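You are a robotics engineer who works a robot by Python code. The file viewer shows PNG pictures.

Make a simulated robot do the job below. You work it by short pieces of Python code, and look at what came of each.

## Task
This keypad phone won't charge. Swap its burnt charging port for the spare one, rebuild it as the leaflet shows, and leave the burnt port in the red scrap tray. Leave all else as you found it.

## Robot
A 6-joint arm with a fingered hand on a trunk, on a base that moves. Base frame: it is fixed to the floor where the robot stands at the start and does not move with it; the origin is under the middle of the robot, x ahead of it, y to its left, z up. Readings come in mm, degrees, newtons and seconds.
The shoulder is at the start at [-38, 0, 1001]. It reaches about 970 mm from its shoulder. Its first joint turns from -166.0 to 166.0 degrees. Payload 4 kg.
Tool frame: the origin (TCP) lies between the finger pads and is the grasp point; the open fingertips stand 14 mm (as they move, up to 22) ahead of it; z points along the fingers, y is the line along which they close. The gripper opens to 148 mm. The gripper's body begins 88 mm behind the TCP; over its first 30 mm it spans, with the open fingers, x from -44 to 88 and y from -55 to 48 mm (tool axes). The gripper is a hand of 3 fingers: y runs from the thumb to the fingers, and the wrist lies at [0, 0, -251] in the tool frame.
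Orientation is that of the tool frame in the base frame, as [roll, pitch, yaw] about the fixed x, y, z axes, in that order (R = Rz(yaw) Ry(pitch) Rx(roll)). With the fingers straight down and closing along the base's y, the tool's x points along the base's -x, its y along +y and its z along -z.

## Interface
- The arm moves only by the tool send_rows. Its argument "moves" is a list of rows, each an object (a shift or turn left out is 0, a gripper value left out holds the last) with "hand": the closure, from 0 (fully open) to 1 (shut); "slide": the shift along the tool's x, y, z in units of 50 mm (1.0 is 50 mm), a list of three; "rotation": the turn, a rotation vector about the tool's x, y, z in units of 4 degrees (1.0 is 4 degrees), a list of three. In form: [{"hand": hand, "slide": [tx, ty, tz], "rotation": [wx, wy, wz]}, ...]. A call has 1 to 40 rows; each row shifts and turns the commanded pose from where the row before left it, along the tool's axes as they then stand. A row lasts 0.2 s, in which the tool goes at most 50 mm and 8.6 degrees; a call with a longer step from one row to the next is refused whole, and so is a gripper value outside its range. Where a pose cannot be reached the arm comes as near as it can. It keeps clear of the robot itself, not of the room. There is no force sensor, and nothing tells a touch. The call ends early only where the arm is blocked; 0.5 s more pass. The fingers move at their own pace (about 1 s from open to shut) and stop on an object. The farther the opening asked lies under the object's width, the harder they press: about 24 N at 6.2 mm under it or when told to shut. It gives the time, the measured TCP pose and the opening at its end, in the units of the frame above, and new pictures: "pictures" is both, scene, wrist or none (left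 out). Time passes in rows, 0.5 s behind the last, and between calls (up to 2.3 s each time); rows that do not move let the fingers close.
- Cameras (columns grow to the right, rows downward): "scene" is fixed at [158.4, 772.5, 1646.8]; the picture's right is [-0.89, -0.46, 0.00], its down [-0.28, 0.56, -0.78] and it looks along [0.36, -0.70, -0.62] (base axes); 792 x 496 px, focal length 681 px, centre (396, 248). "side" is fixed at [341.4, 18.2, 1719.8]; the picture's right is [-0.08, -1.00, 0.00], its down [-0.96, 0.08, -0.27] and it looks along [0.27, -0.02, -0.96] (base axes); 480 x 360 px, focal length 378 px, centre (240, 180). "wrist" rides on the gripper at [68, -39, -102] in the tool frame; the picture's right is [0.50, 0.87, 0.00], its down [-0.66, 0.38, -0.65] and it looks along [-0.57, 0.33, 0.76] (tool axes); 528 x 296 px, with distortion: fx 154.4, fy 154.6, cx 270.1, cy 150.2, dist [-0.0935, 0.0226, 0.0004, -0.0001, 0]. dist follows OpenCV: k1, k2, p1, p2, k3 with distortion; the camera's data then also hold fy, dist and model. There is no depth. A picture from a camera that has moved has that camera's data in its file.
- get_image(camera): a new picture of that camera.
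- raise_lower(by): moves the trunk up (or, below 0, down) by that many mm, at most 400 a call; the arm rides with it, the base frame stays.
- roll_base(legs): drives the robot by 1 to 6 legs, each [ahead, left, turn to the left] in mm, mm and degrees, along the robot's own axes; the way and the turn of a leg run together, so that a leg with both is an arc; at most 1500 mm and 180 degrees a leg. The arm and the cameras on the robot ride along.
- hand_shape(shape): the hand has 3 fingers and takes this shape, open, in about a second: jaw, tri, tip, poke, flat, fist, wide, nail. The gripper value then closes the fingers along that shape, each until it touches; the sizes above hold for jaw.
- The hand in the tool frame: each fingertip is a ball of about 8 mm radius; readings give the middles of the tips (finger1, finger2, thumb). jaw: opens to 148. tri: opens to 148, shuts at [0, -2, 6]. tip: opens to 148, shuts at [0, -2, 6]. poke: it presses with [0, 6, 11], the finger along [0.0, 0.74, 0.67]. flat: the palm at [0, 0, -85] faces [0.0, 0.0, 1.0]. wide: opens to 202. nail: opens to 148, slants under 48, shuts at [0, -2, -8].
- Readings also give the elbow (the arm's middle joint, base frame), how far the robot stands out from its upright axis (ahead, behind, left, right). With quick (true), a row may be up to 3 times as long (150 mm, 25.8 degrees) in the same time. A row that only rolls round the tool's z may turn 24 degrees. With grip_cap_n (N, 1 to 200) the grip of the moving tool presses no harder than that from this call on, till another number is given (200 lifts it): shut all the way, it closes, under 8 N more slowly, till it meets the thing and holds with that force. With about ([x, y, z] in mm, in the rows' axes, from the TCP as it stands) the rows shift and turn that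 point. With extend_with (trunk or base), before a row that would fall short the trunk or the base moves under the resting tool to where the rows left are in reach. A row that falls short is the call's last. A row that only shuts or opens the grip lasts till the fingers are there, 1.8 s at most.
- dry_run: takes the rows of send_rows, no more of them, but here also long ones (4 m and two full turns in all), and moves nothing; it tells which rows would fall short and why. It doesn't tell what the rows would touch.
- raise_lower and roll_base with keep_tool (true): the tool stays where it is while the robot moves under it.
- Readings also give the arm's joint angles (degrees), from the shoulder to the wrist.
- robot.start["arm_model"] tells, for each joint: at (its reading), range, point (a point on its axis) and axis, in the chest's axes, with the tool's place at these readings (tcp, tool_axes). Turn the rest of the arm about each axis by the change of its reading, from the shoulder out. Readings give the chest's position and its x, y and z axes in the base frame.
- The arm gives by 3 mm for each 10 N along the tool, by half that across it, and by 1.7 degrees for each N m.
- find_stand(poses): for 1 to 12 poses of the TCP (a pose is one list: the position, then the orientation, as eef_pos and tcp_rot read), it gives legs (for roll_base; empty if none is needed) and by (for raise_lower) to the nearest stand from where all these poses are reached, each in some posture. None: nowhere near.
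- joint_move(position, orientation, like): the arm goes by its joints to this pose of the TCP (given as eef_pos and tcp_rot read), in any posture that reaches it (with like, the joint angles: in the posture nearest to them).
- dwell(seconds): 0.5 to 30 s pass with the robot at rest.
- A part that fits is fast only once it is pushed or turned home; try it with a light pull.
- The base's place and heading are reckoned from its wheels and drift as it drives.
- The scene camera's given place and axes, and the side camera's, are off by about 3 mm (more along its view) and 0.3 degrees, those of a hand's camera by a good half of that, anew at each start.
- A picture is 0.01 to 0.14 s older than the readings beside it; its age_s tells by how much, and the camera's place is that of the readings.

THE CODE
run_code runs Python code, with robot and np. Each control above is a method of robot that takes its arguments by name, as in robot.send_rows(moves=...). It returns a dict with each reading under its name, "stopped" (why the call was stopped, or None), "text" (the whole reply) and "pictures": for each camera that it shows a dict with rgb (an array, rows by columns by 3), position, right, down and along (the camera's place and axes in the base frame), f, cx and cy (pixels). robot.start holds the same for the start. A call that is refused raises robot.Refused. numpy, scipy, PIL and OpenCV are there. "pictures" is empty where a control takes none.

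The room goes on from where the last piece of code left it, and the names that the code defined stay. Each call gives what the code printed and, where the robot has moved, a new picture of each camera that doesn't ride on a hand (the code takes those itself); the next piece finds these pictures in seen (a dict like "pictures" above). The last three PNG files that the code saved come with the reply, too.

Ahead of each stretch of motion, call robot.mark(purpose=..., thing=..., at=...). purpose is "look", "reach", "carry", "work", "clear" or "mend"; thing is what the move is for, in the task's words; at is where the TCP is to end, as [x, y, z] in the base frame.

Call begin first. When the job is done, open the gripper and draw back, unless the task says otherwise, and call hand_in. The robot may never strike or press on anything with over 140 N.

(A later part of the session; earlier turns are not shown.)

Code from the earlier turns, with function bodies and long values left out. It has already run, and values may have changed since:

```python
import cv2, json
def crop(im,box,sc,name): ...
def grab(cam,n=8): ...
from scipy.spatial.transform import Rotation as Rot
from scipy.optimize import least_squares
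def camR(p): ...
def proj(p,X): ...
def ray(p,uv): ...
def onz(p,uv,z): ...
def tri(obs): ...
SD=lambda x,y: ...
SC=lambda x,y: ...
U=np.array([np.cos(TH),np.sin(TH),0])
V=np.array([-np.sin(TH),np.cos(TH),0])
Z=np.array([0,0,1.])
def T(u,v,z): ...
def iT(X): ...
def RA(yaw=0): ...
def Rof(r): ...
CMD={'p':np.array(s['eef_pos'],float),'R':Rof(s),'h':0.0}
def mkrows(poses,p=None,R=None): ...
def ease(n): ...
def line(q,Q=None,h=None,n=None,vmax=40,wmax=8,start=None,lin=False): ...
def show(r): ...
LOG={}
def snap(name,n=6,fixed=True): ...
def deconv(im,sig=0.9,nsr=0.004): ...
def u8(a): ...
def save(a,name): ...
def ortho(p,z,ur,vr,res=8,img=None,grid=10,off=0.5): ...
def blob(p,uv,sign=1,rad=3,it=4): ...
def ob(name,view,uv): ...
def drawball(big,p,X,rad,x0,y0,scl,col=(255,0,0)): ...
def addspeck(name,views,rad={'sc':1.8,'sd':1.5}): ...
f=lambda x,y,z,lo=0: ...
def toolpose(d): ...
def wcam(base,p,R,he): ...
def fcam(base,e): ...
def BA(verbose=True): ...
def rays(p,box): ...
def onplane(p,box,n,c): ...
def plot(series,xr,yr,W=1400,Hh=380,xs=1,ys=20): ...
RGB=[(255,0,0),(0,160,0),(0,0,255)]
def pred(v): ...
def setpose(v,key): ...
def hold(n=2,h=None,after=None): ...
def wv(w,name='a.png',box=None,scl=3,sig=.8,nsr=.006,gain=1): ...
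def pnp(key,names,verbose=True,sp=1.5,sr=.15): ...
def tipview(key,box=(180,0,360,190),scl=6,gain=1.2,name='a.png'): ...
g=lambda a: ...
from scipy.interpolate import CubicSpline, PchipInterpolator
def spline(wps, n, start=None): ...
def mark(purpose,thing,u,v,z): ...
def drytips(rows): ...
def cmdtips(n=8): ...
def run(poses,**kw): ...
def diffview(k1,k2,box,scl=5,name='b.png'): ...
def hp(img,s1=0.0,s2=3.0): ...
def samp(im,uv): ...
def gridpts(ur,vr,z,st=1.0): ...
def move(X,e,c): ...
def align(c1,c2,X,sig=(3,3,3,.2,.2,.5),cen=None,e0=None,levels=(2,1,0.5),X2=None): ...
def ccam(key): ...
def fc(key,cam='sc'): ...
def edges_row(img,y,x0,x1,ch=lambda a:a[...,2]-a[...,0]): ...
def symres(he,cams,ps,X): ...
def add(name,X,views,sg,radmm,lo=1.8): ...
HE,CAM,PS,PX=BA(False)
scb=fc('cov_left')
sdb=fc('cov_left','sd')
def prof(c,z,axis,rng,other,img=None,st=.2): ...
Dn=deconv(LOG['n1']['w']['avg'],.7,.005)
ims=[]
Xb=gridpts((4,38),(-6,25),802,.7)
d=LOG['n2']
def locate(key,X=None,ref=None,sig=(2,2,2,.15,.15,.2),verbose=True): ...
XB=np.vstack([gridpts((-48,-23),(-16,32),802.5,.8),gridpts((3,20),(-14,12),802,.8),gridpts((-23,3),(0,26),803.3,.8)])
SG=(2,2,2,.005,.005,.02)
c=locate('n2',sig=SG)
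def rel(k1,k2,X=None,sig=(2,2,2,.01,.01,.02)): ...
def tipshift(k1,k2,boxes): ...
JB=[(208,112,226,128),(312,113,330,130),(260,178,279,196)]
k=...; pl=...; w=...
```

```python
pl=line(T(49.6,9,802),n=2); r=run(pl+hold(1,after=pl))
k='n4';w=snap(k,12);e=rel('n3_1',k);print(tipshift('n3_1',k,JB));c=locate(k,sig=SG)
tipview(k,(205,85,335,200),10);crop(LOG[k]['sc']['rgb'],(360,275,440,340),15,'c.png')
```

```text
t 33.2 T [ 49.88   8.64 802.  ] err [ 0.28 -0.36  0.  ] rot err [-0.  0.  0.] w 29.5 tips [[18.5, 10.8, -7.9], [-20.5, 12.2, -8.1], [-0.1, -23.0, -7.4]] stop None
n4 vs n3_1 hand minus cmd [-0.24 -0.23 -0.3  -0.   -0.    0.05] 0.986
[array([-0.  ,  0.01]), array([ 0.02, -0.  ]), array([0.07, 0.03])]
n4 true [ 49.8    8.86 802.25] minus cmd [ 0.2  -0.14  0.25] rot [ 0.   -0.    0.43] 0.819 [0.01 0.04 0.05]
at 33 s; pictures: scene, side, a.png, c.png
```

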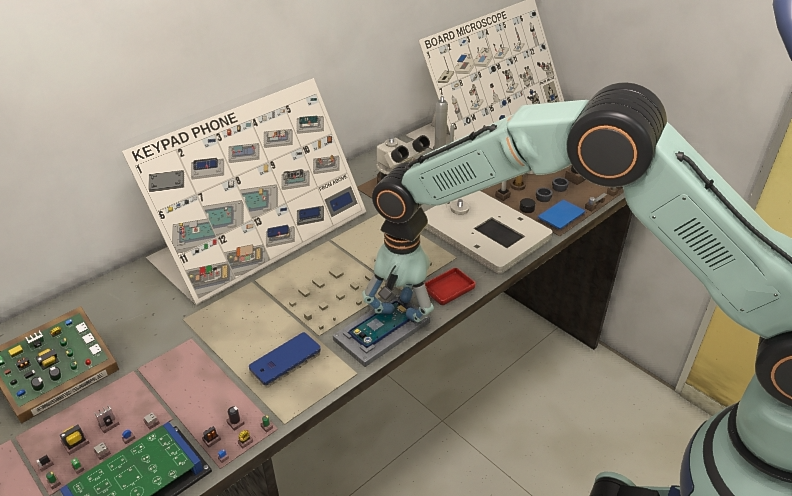

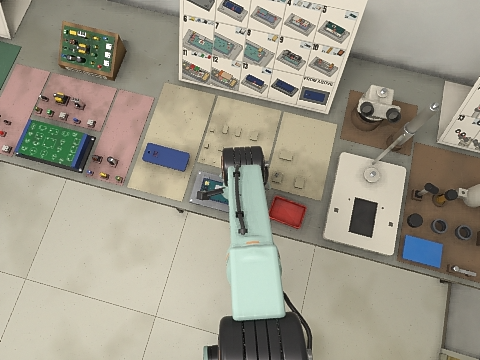

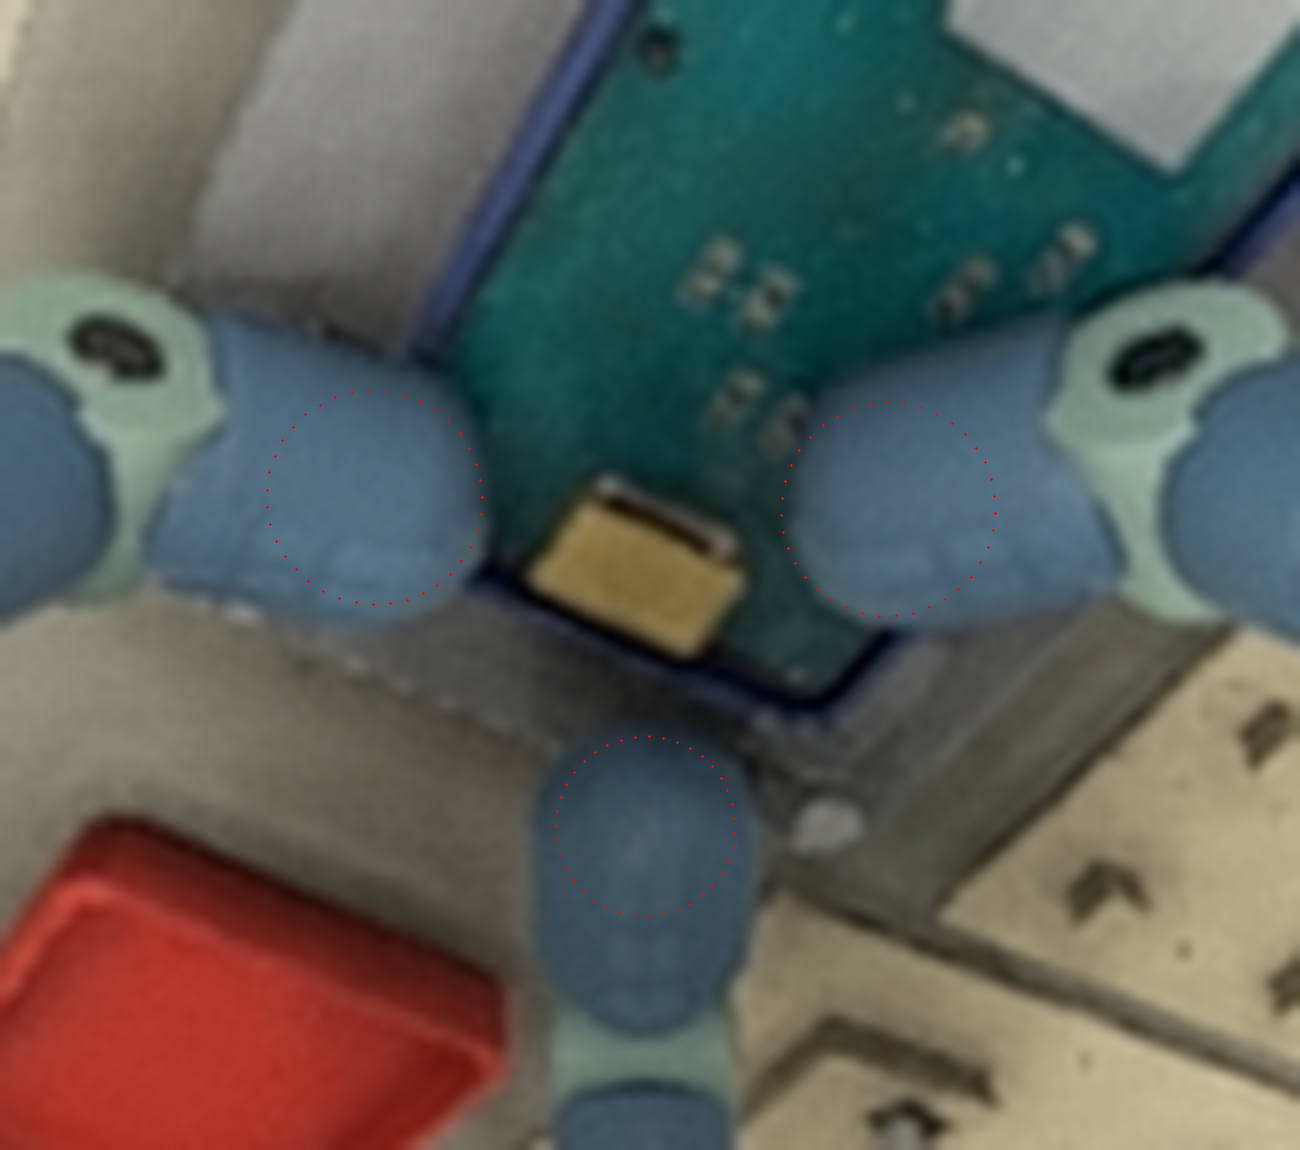

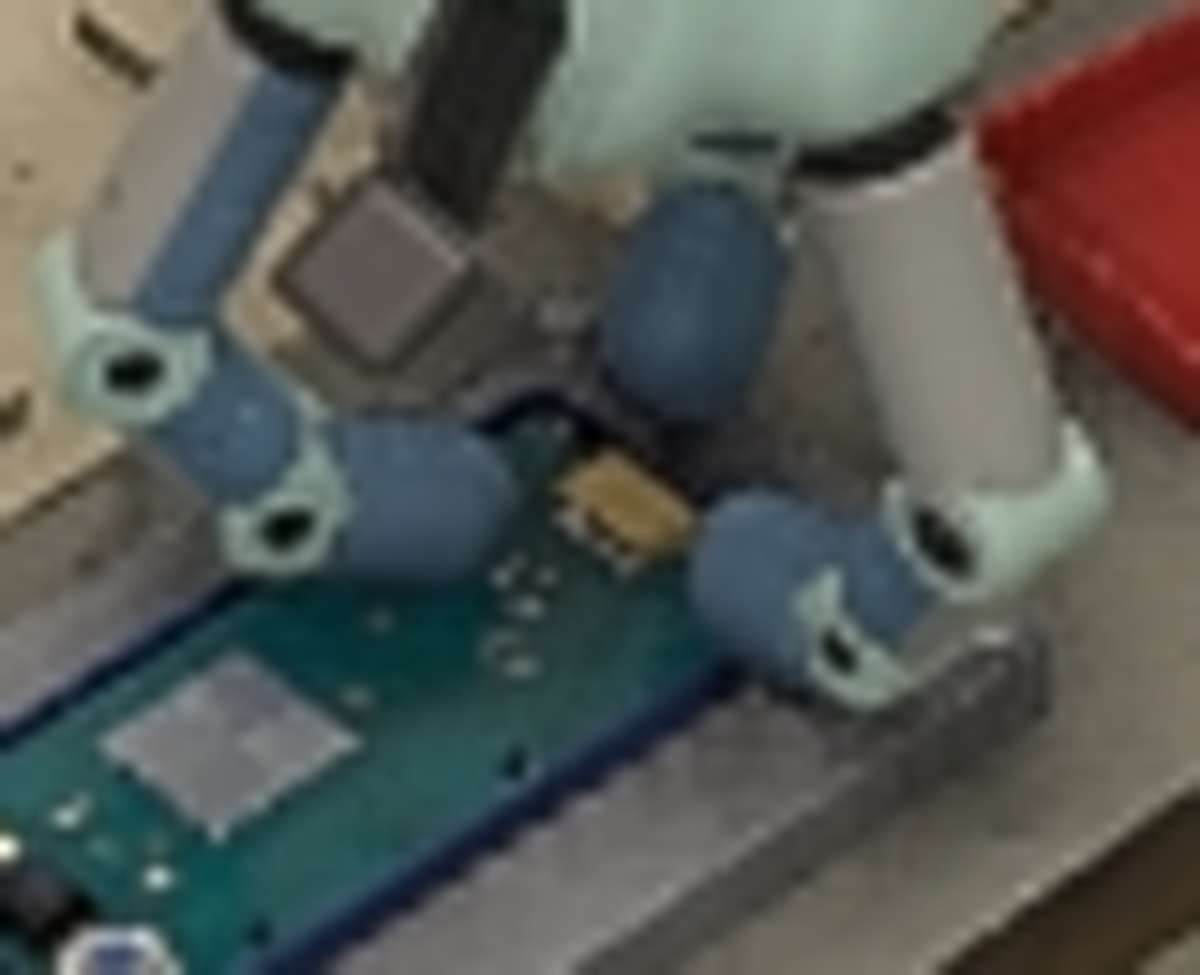

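```python
pl=line(T(49.6,9,799.5),n=2); r=run(pl+hold(1,after=pl))
k='n5';w=snap(k,12);e=rel('n4',k);print(tipshift('n4',k,JB));c=locate(k,sig=SG)
tipview(k,(205,85,335,200),10);crop(LOG[k]['sc']['rgb'],(360,275,440,340),15,'c.png')
```

```text
t 33.9 T [ 50.15   9.06 801.  ] err [0.55 0.06 1.5 ] rot err [-0.   0.1 -0. ] w 29.7 tips [[18.5, 10.8, -7.9], [-20.5, 12.2, -8.1], [0.8, -22.5, -9.3]] stop None
n5 vs n4 hand minus cmd [-0.02 -0.17  1.05 -0.   -0.    0.  ] 0.986
[array([0.24, 0.27]), array([ 0.01, -0.  ]), array([ 0.02, -0.02])]
n5 true [ 49.78   8.67 800.77] minus cmd [ 0.18 -0.33  1.27] rot [ 0.  -0.   0.4] 0.817 [0.01 0.04 0.05]
at 34 s; pictures: scene, side, a.png, c.png
```

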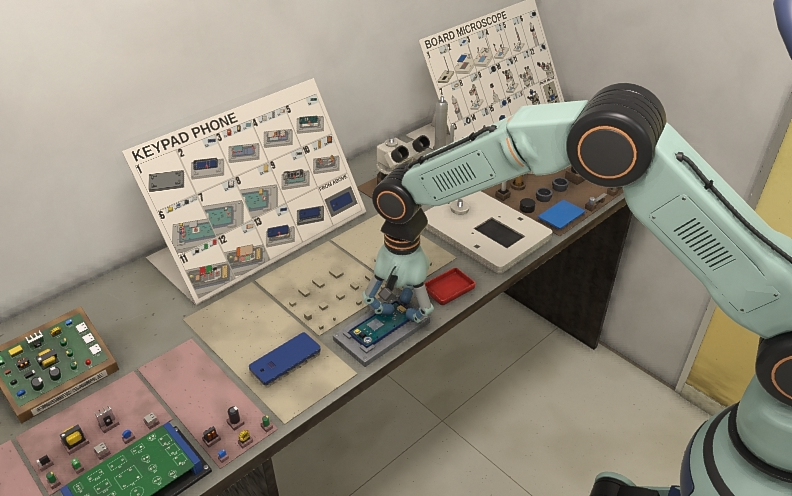

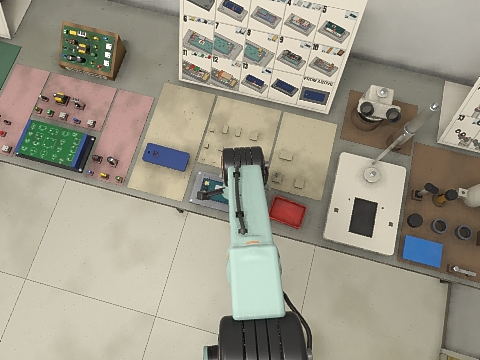

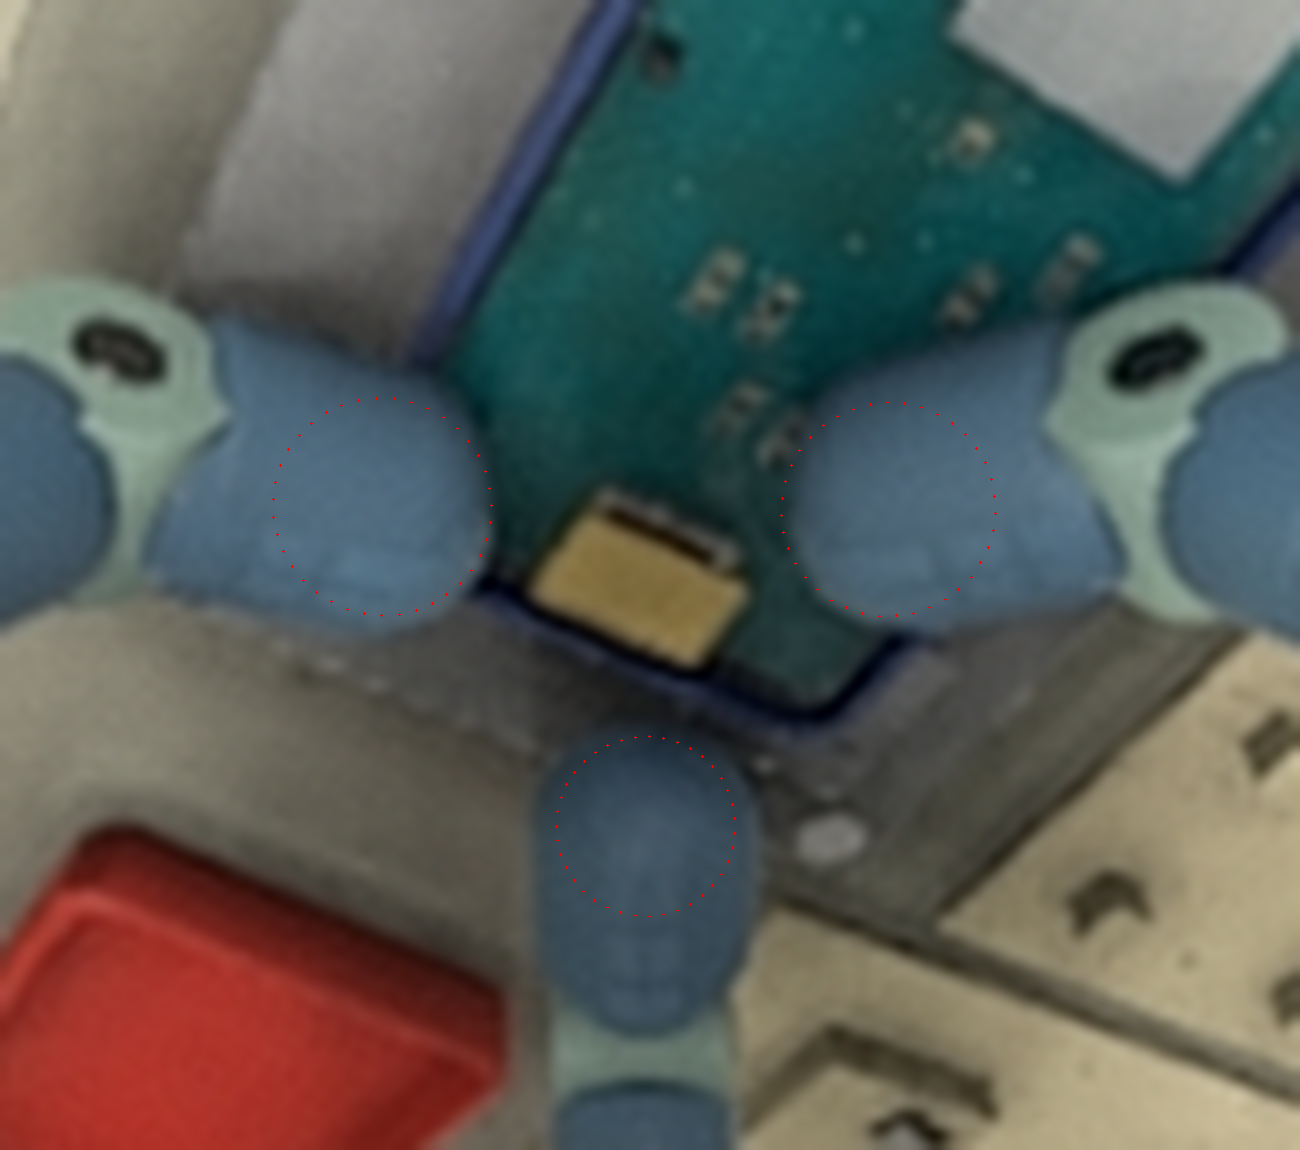

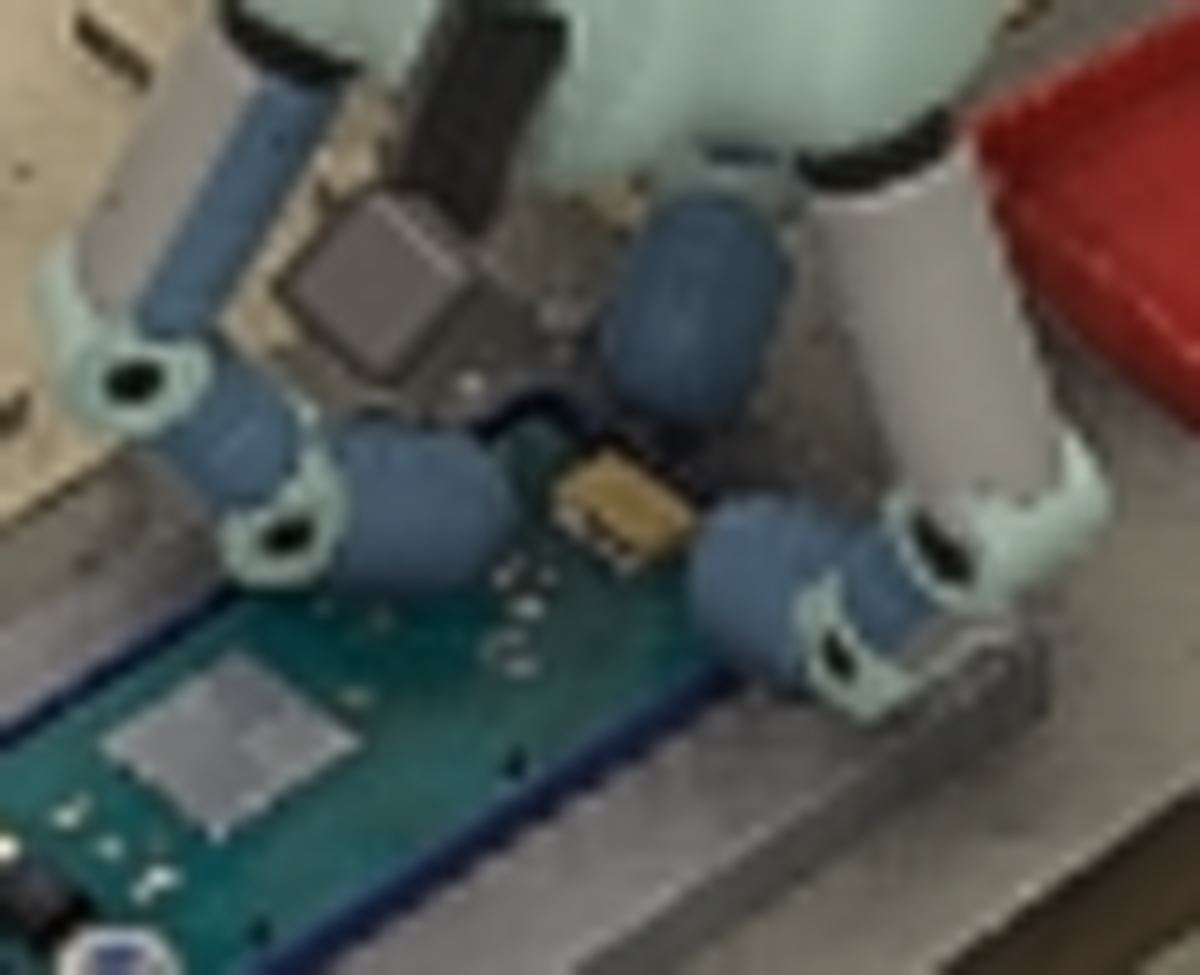

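```python
def RT(yaw,tilt,az):
    """hand turned by yaw, leaning so that its side toward azimuth az (bench frame) is raised by tilt"""
    dd=np.cos(np.radians(az))*U+np.sin(np.radians(az))*V
    return Rot.from_rotvec(np.cross(dd,Z)*tilt,degrees=True).as_matrix()@RA(yaw)
RB=RT(-0.3,3.5,30)
pl=[(T(49.7,8.8,801.5),RT(-0.15,1.8,30),None),(T(49.8,8.4,800.8),RB,None)]
r=run(pl+hold(1,1.0,after=pl)+hold(2,after=pl),grip_cap_n=5)
k='br_grip';w=snap(k,24);c=locate(k,sig=SG)
print([iT(LOG[k]['p']+LOG[k]['R']@np.array(t)) for t in r['fingertips']])
tipview(k,(225,95,315,175),14);crop(LOG[k]['sc']['rgb'],(360,275,440,340),15,'c.png')
```

```text
t 36.2 T [ 49.39   7.31 802.9 ] err [-0.41 -1.09  2.1 ] rot err [-0.07  0.02  0.04] w 8.8 tips [[11.2, 5.9, -7.9], [-11.1, 5.6, -7.5], [1.0, -13.2, -7.7]] stop None
br_grip true [ 49.44   8.55 802.17] minus cmd [-0.36  0.15  1.37] rot [ 0.  -0.   0.5] 0.79 [0.01 0.04 0.05]
[array([ 37.82,  14.17, 809.65]), array([ 60.11,  13.95, 810.41]), array([ 48.1 ,  -4.88, 809.4 ])]
at 36 s; pictures: scene, side, a.png, c.png
```

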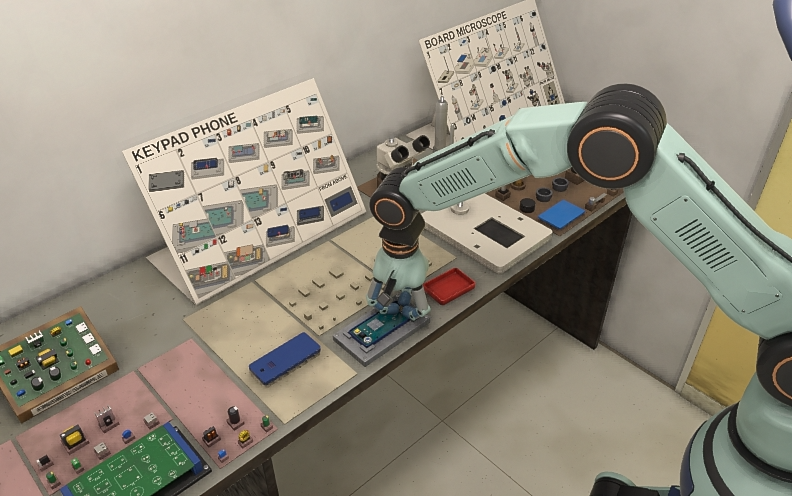

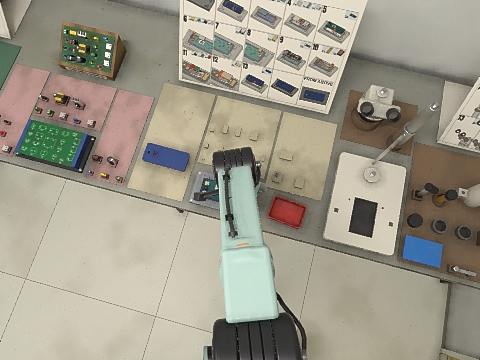

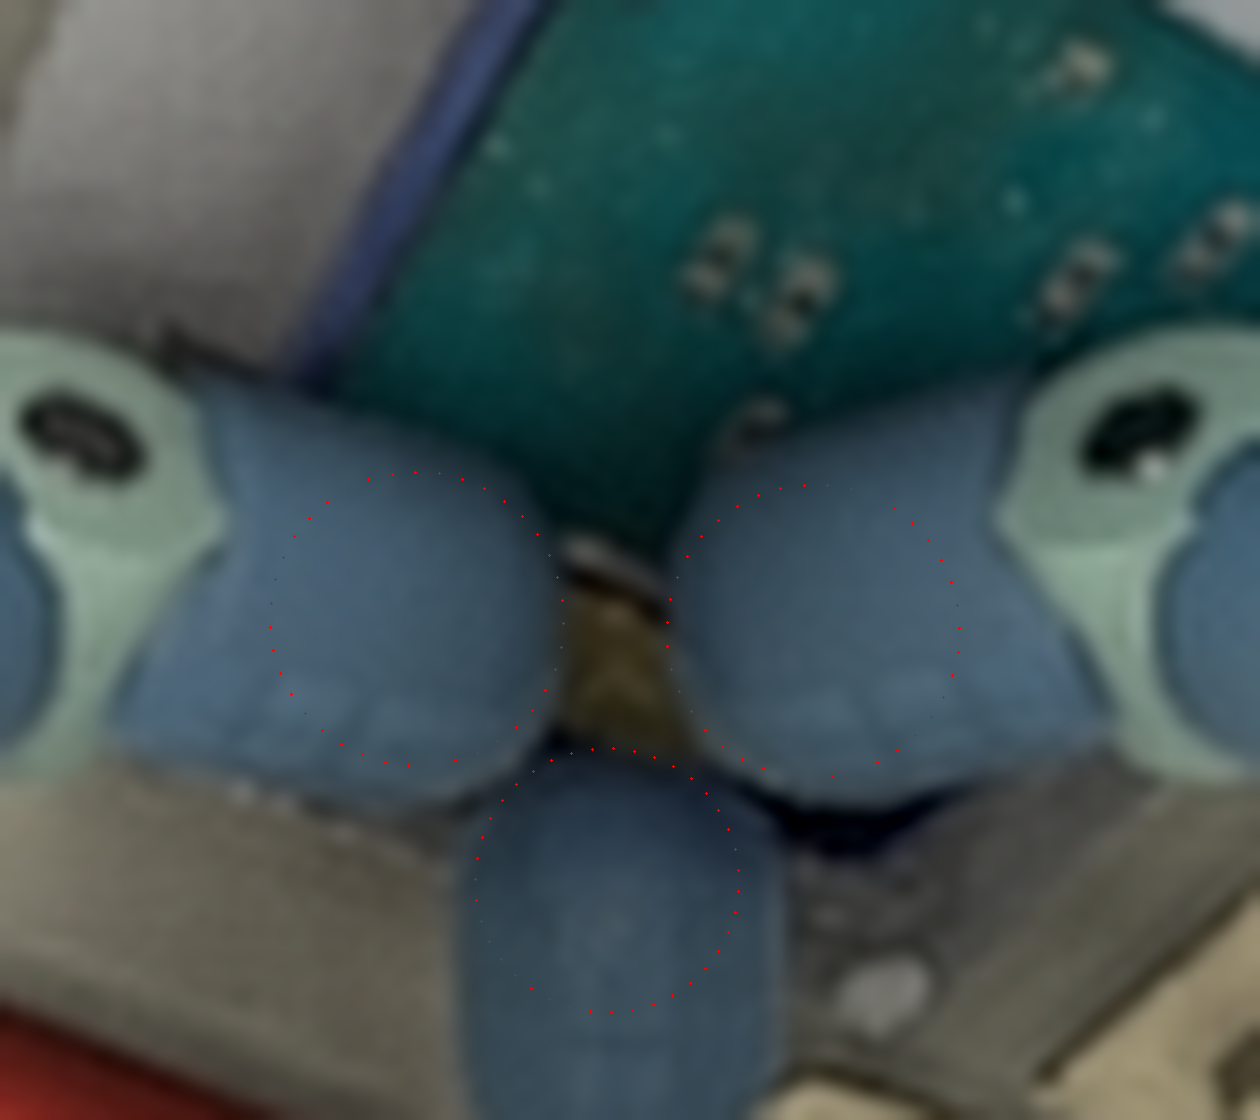

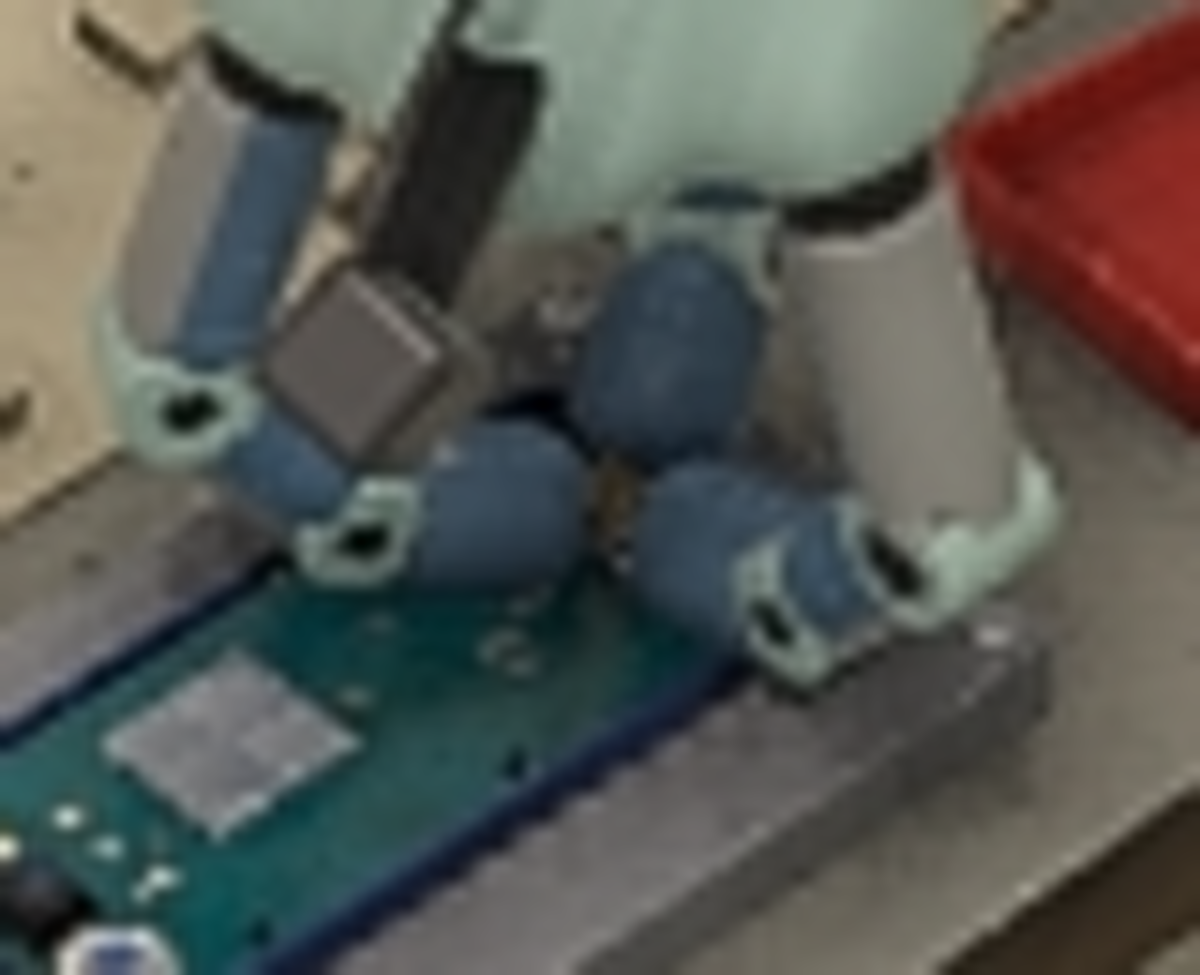

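```python
mark('work','brass bracket over the charging port',49.8,8.4,812)
pl=[(T(49.8,8.4,z),RB,None) for z in (803,806,812)]
r=run(pl+hold(1,after=pl))
k='br_up';w=snap(k,24);c=locate(k,sig=SG)
tipview(k,(225,95,315,175),14,gain=1.5);crop(LOG[k]['sc']['rgb'],(360,275,440,340),15,'c.png')
```

```text
t 37.2 T [ 51.13   7.5  813.  ] err [ 1.33 -0.9   1.  ] rot err [-0.17  0.02  0.04] w 8.6 tips [[11.2, 5.9, -7.9], [-11.1, 5.6, -7.5], [1.0, -13.2, -7.7]] stop None
br_up true [ 49.91   7.82 812.04] minus cmd [ 0.11 -0.58  0.04] rot [ 0.   -0.    0.34] 0.821 [0.01 0.05 0.05]
at 37 s; pictures: scene, side, a.png, c.png
```

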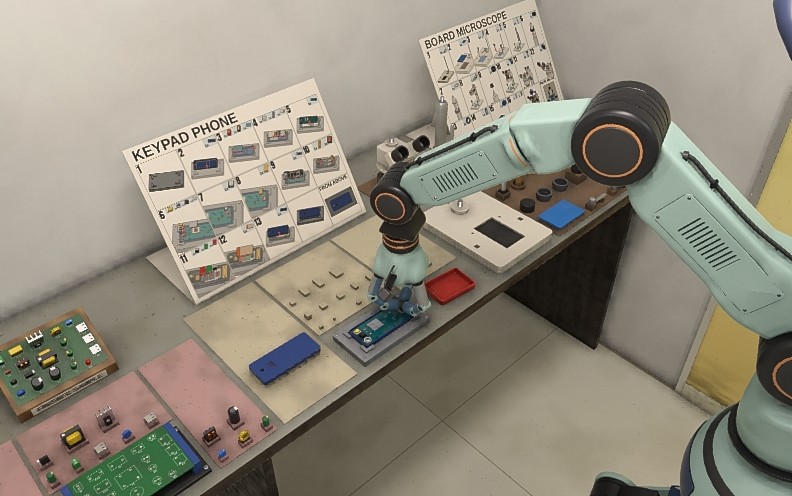

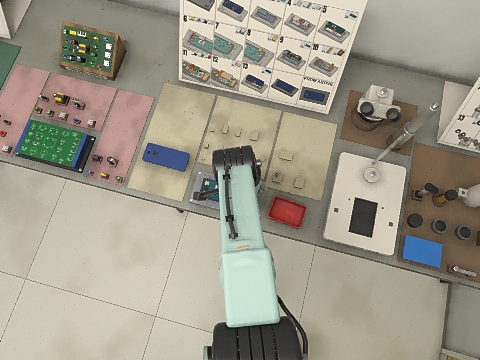

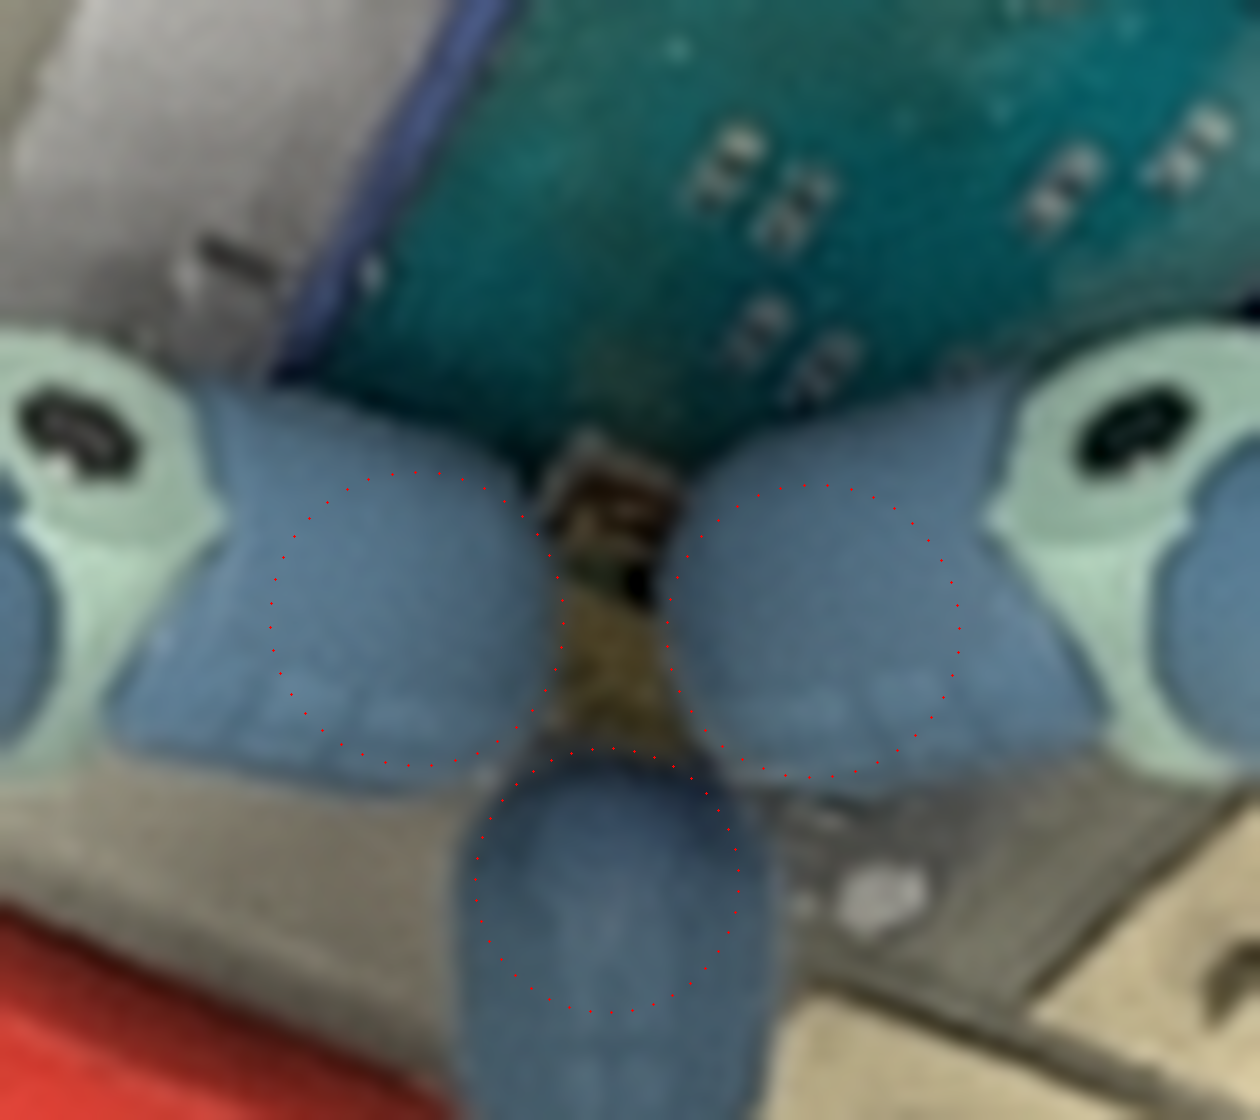

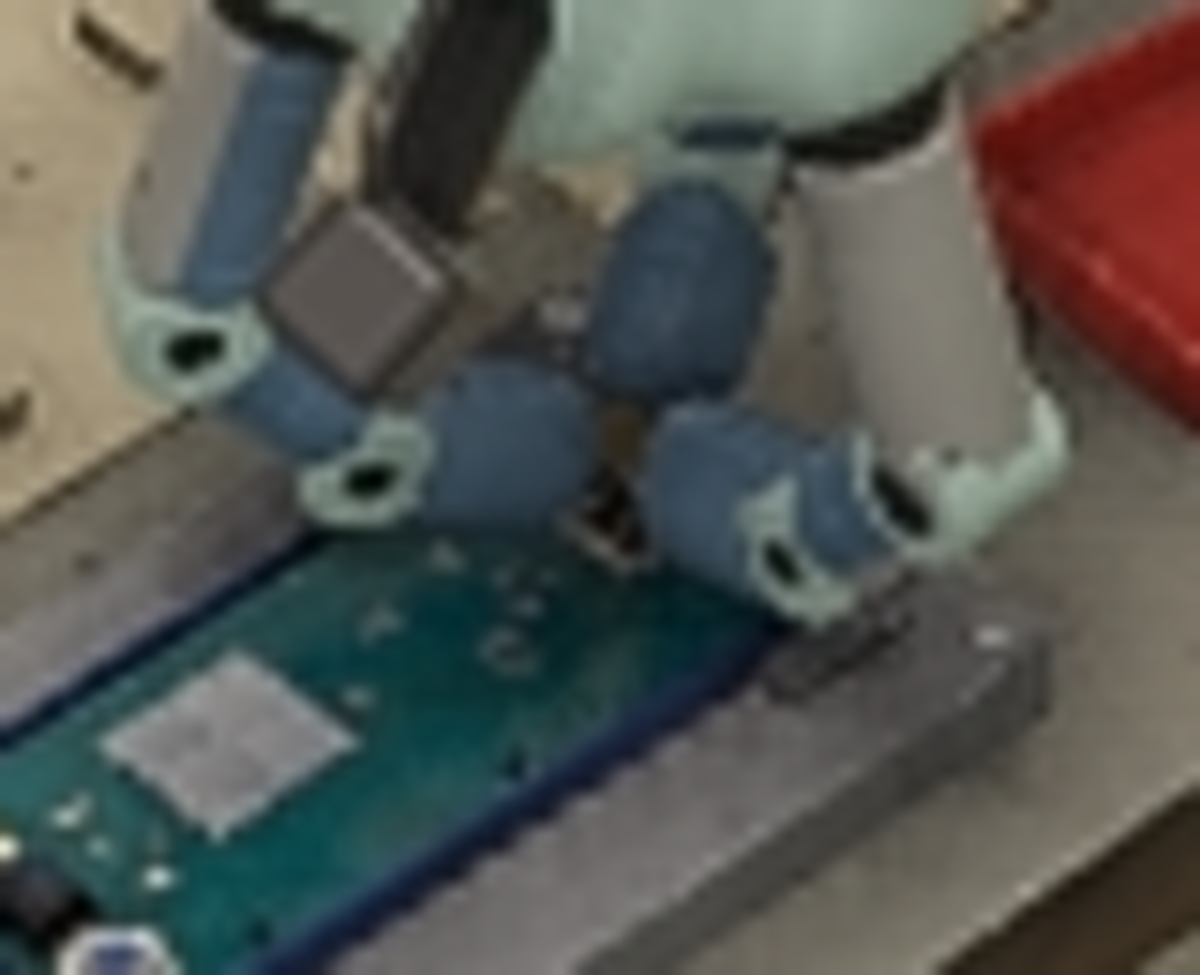

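```python
mark('carry','brass bracket',183,85,790)
pl=line(T(108,44,814),RB,n=6)
r=run(pl+hold(2,after=pl))
k='top1';w=snap(k,60);
XB2=np.vstack([gridpts((10,41),(-16,32),802.2,.7)])
c=locate(k,X=XB2,sig=SG)
wv(w,'a.png',(150,0,420,200),6,nsr=.003)
D=deconv(w['avg'],.8,.003)
save(ortho(c,803.5,(36,66),(-7,23),36,D*1.3,grid=5),'b.png')
```

```text
t 38.8 T [108.21  43.73 814.7 ] err [ 0.21 -0.27  0.7 ] rot err [-0.17  0.02  0.04] w 8.8 tips [[11.2, 5.9, -7.9], [-11.1, 5.6, -7.5], [1.0, -13.2, -7.7]] stop None
top1 true [107.31  43.5  812.17] minus cmd [-0.69 -0.5  -1.83] rot [ 0.    0.   -0.01] 0.606 [0.03 0.04 0.13]
at 39 s; pictures: scene, side, a.png, b.png
```

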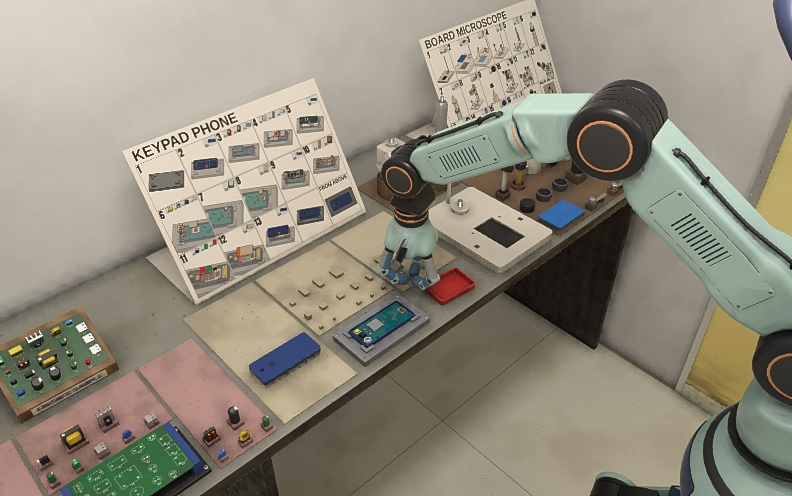

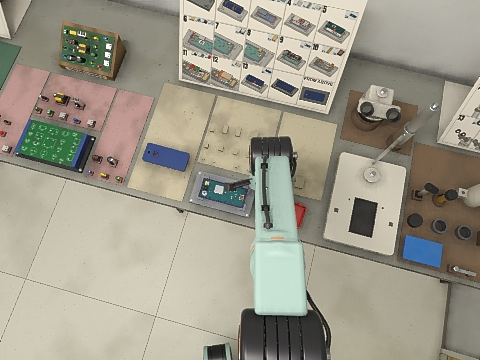

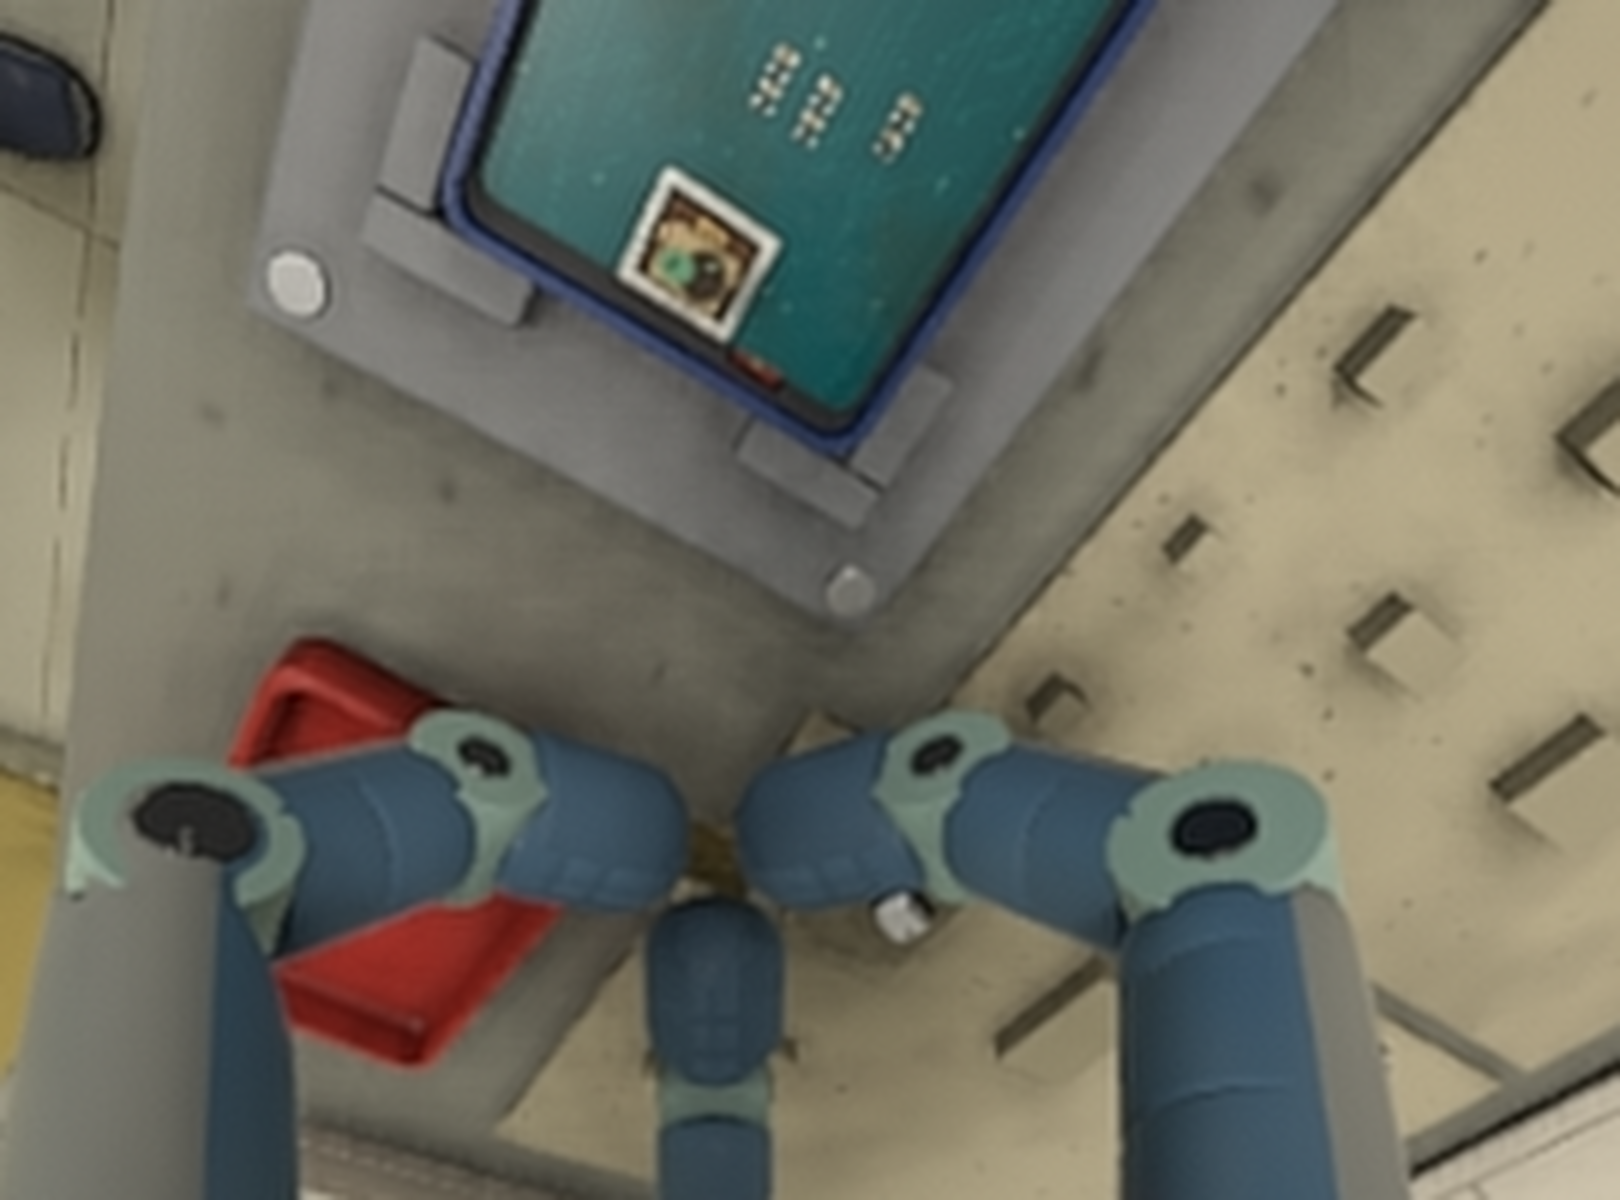

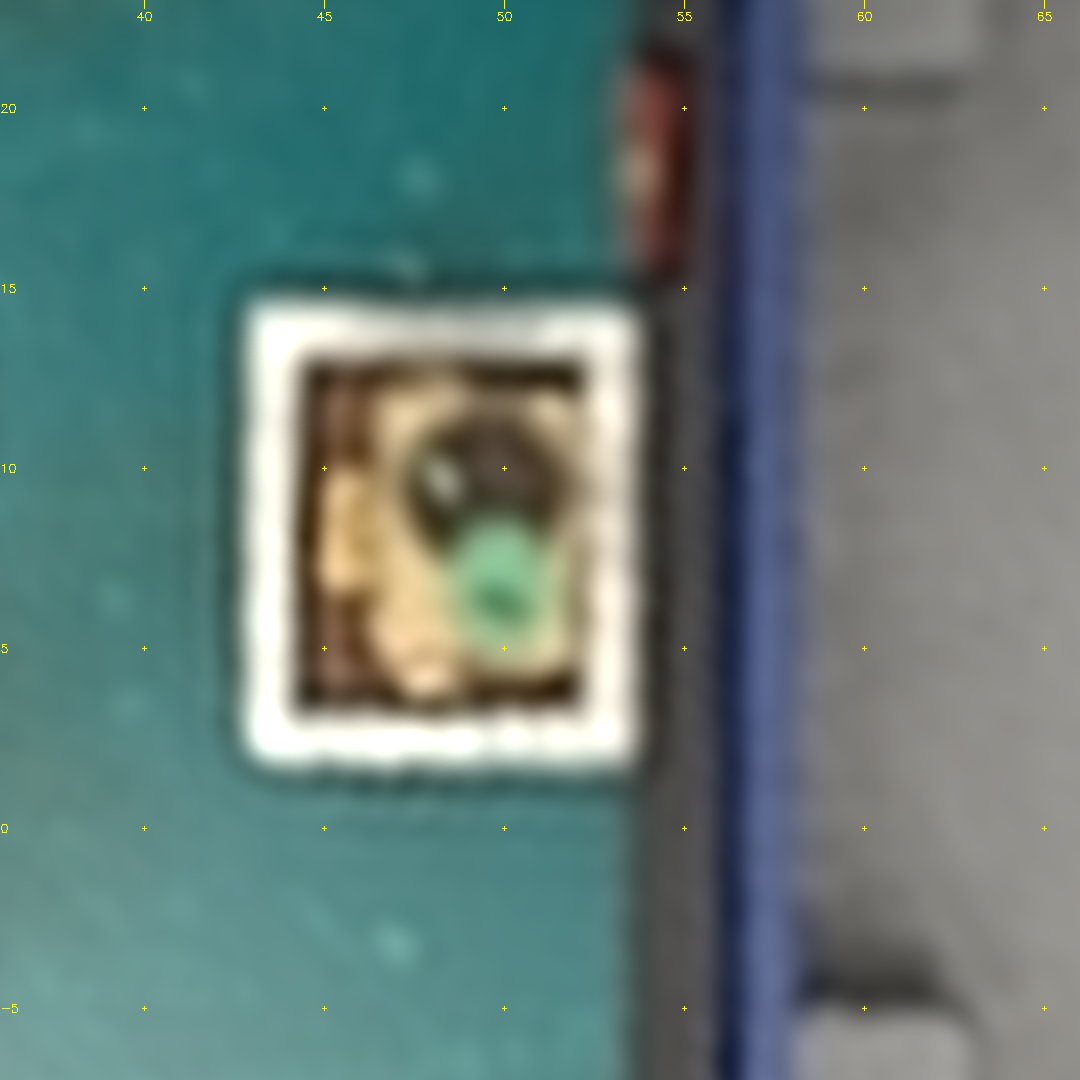

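```python
def spl(wps,n,R):
    A=np.array([list(iT(CMD['p']))]+[list(x) for x in wps],float)
    dd=np.sqrt((np.diff(A[:,:3],axis=0)**2).sum(1))**0.75; sgm=np.r_[0,np.cumsum(dd)]/dd.sum()
    B=PchipInterpolator(sgm,A)(ease(n)); return [(T(*b[:3]),R,None) for b in B]
pl=spl([(170,79,810),(183,86.5,794)],7,RB)
r=run(pl+hold(2,after=pl))
k='r2a';w=snap(k,60);c=ccam(k)
wv(w,'a.png',(150,0,420,200),6,nsr=.003)
D=deconv(w['avg'],.8,.003)
save(ortho(c,792,(106,140),(75,109),30,D,grid=5),'b.png')
crop(LOG[k]['sc']['rgb'],(380,225,460,295),15,'c.png')
```

```text
t 40.7 T [183.25  86.75 794.3 ] err [0.25 0.25 0.3 ] rot err [ 0.13 -0.18  0.05] w 8.8 tips [[11.2, 5.9, -7.9], [-11.1, 5.6, -7.5], [1.0, -13.2, -7.7]] stop None
at 41 s; pictures: scene, side, a.png, b.png, c.png
```

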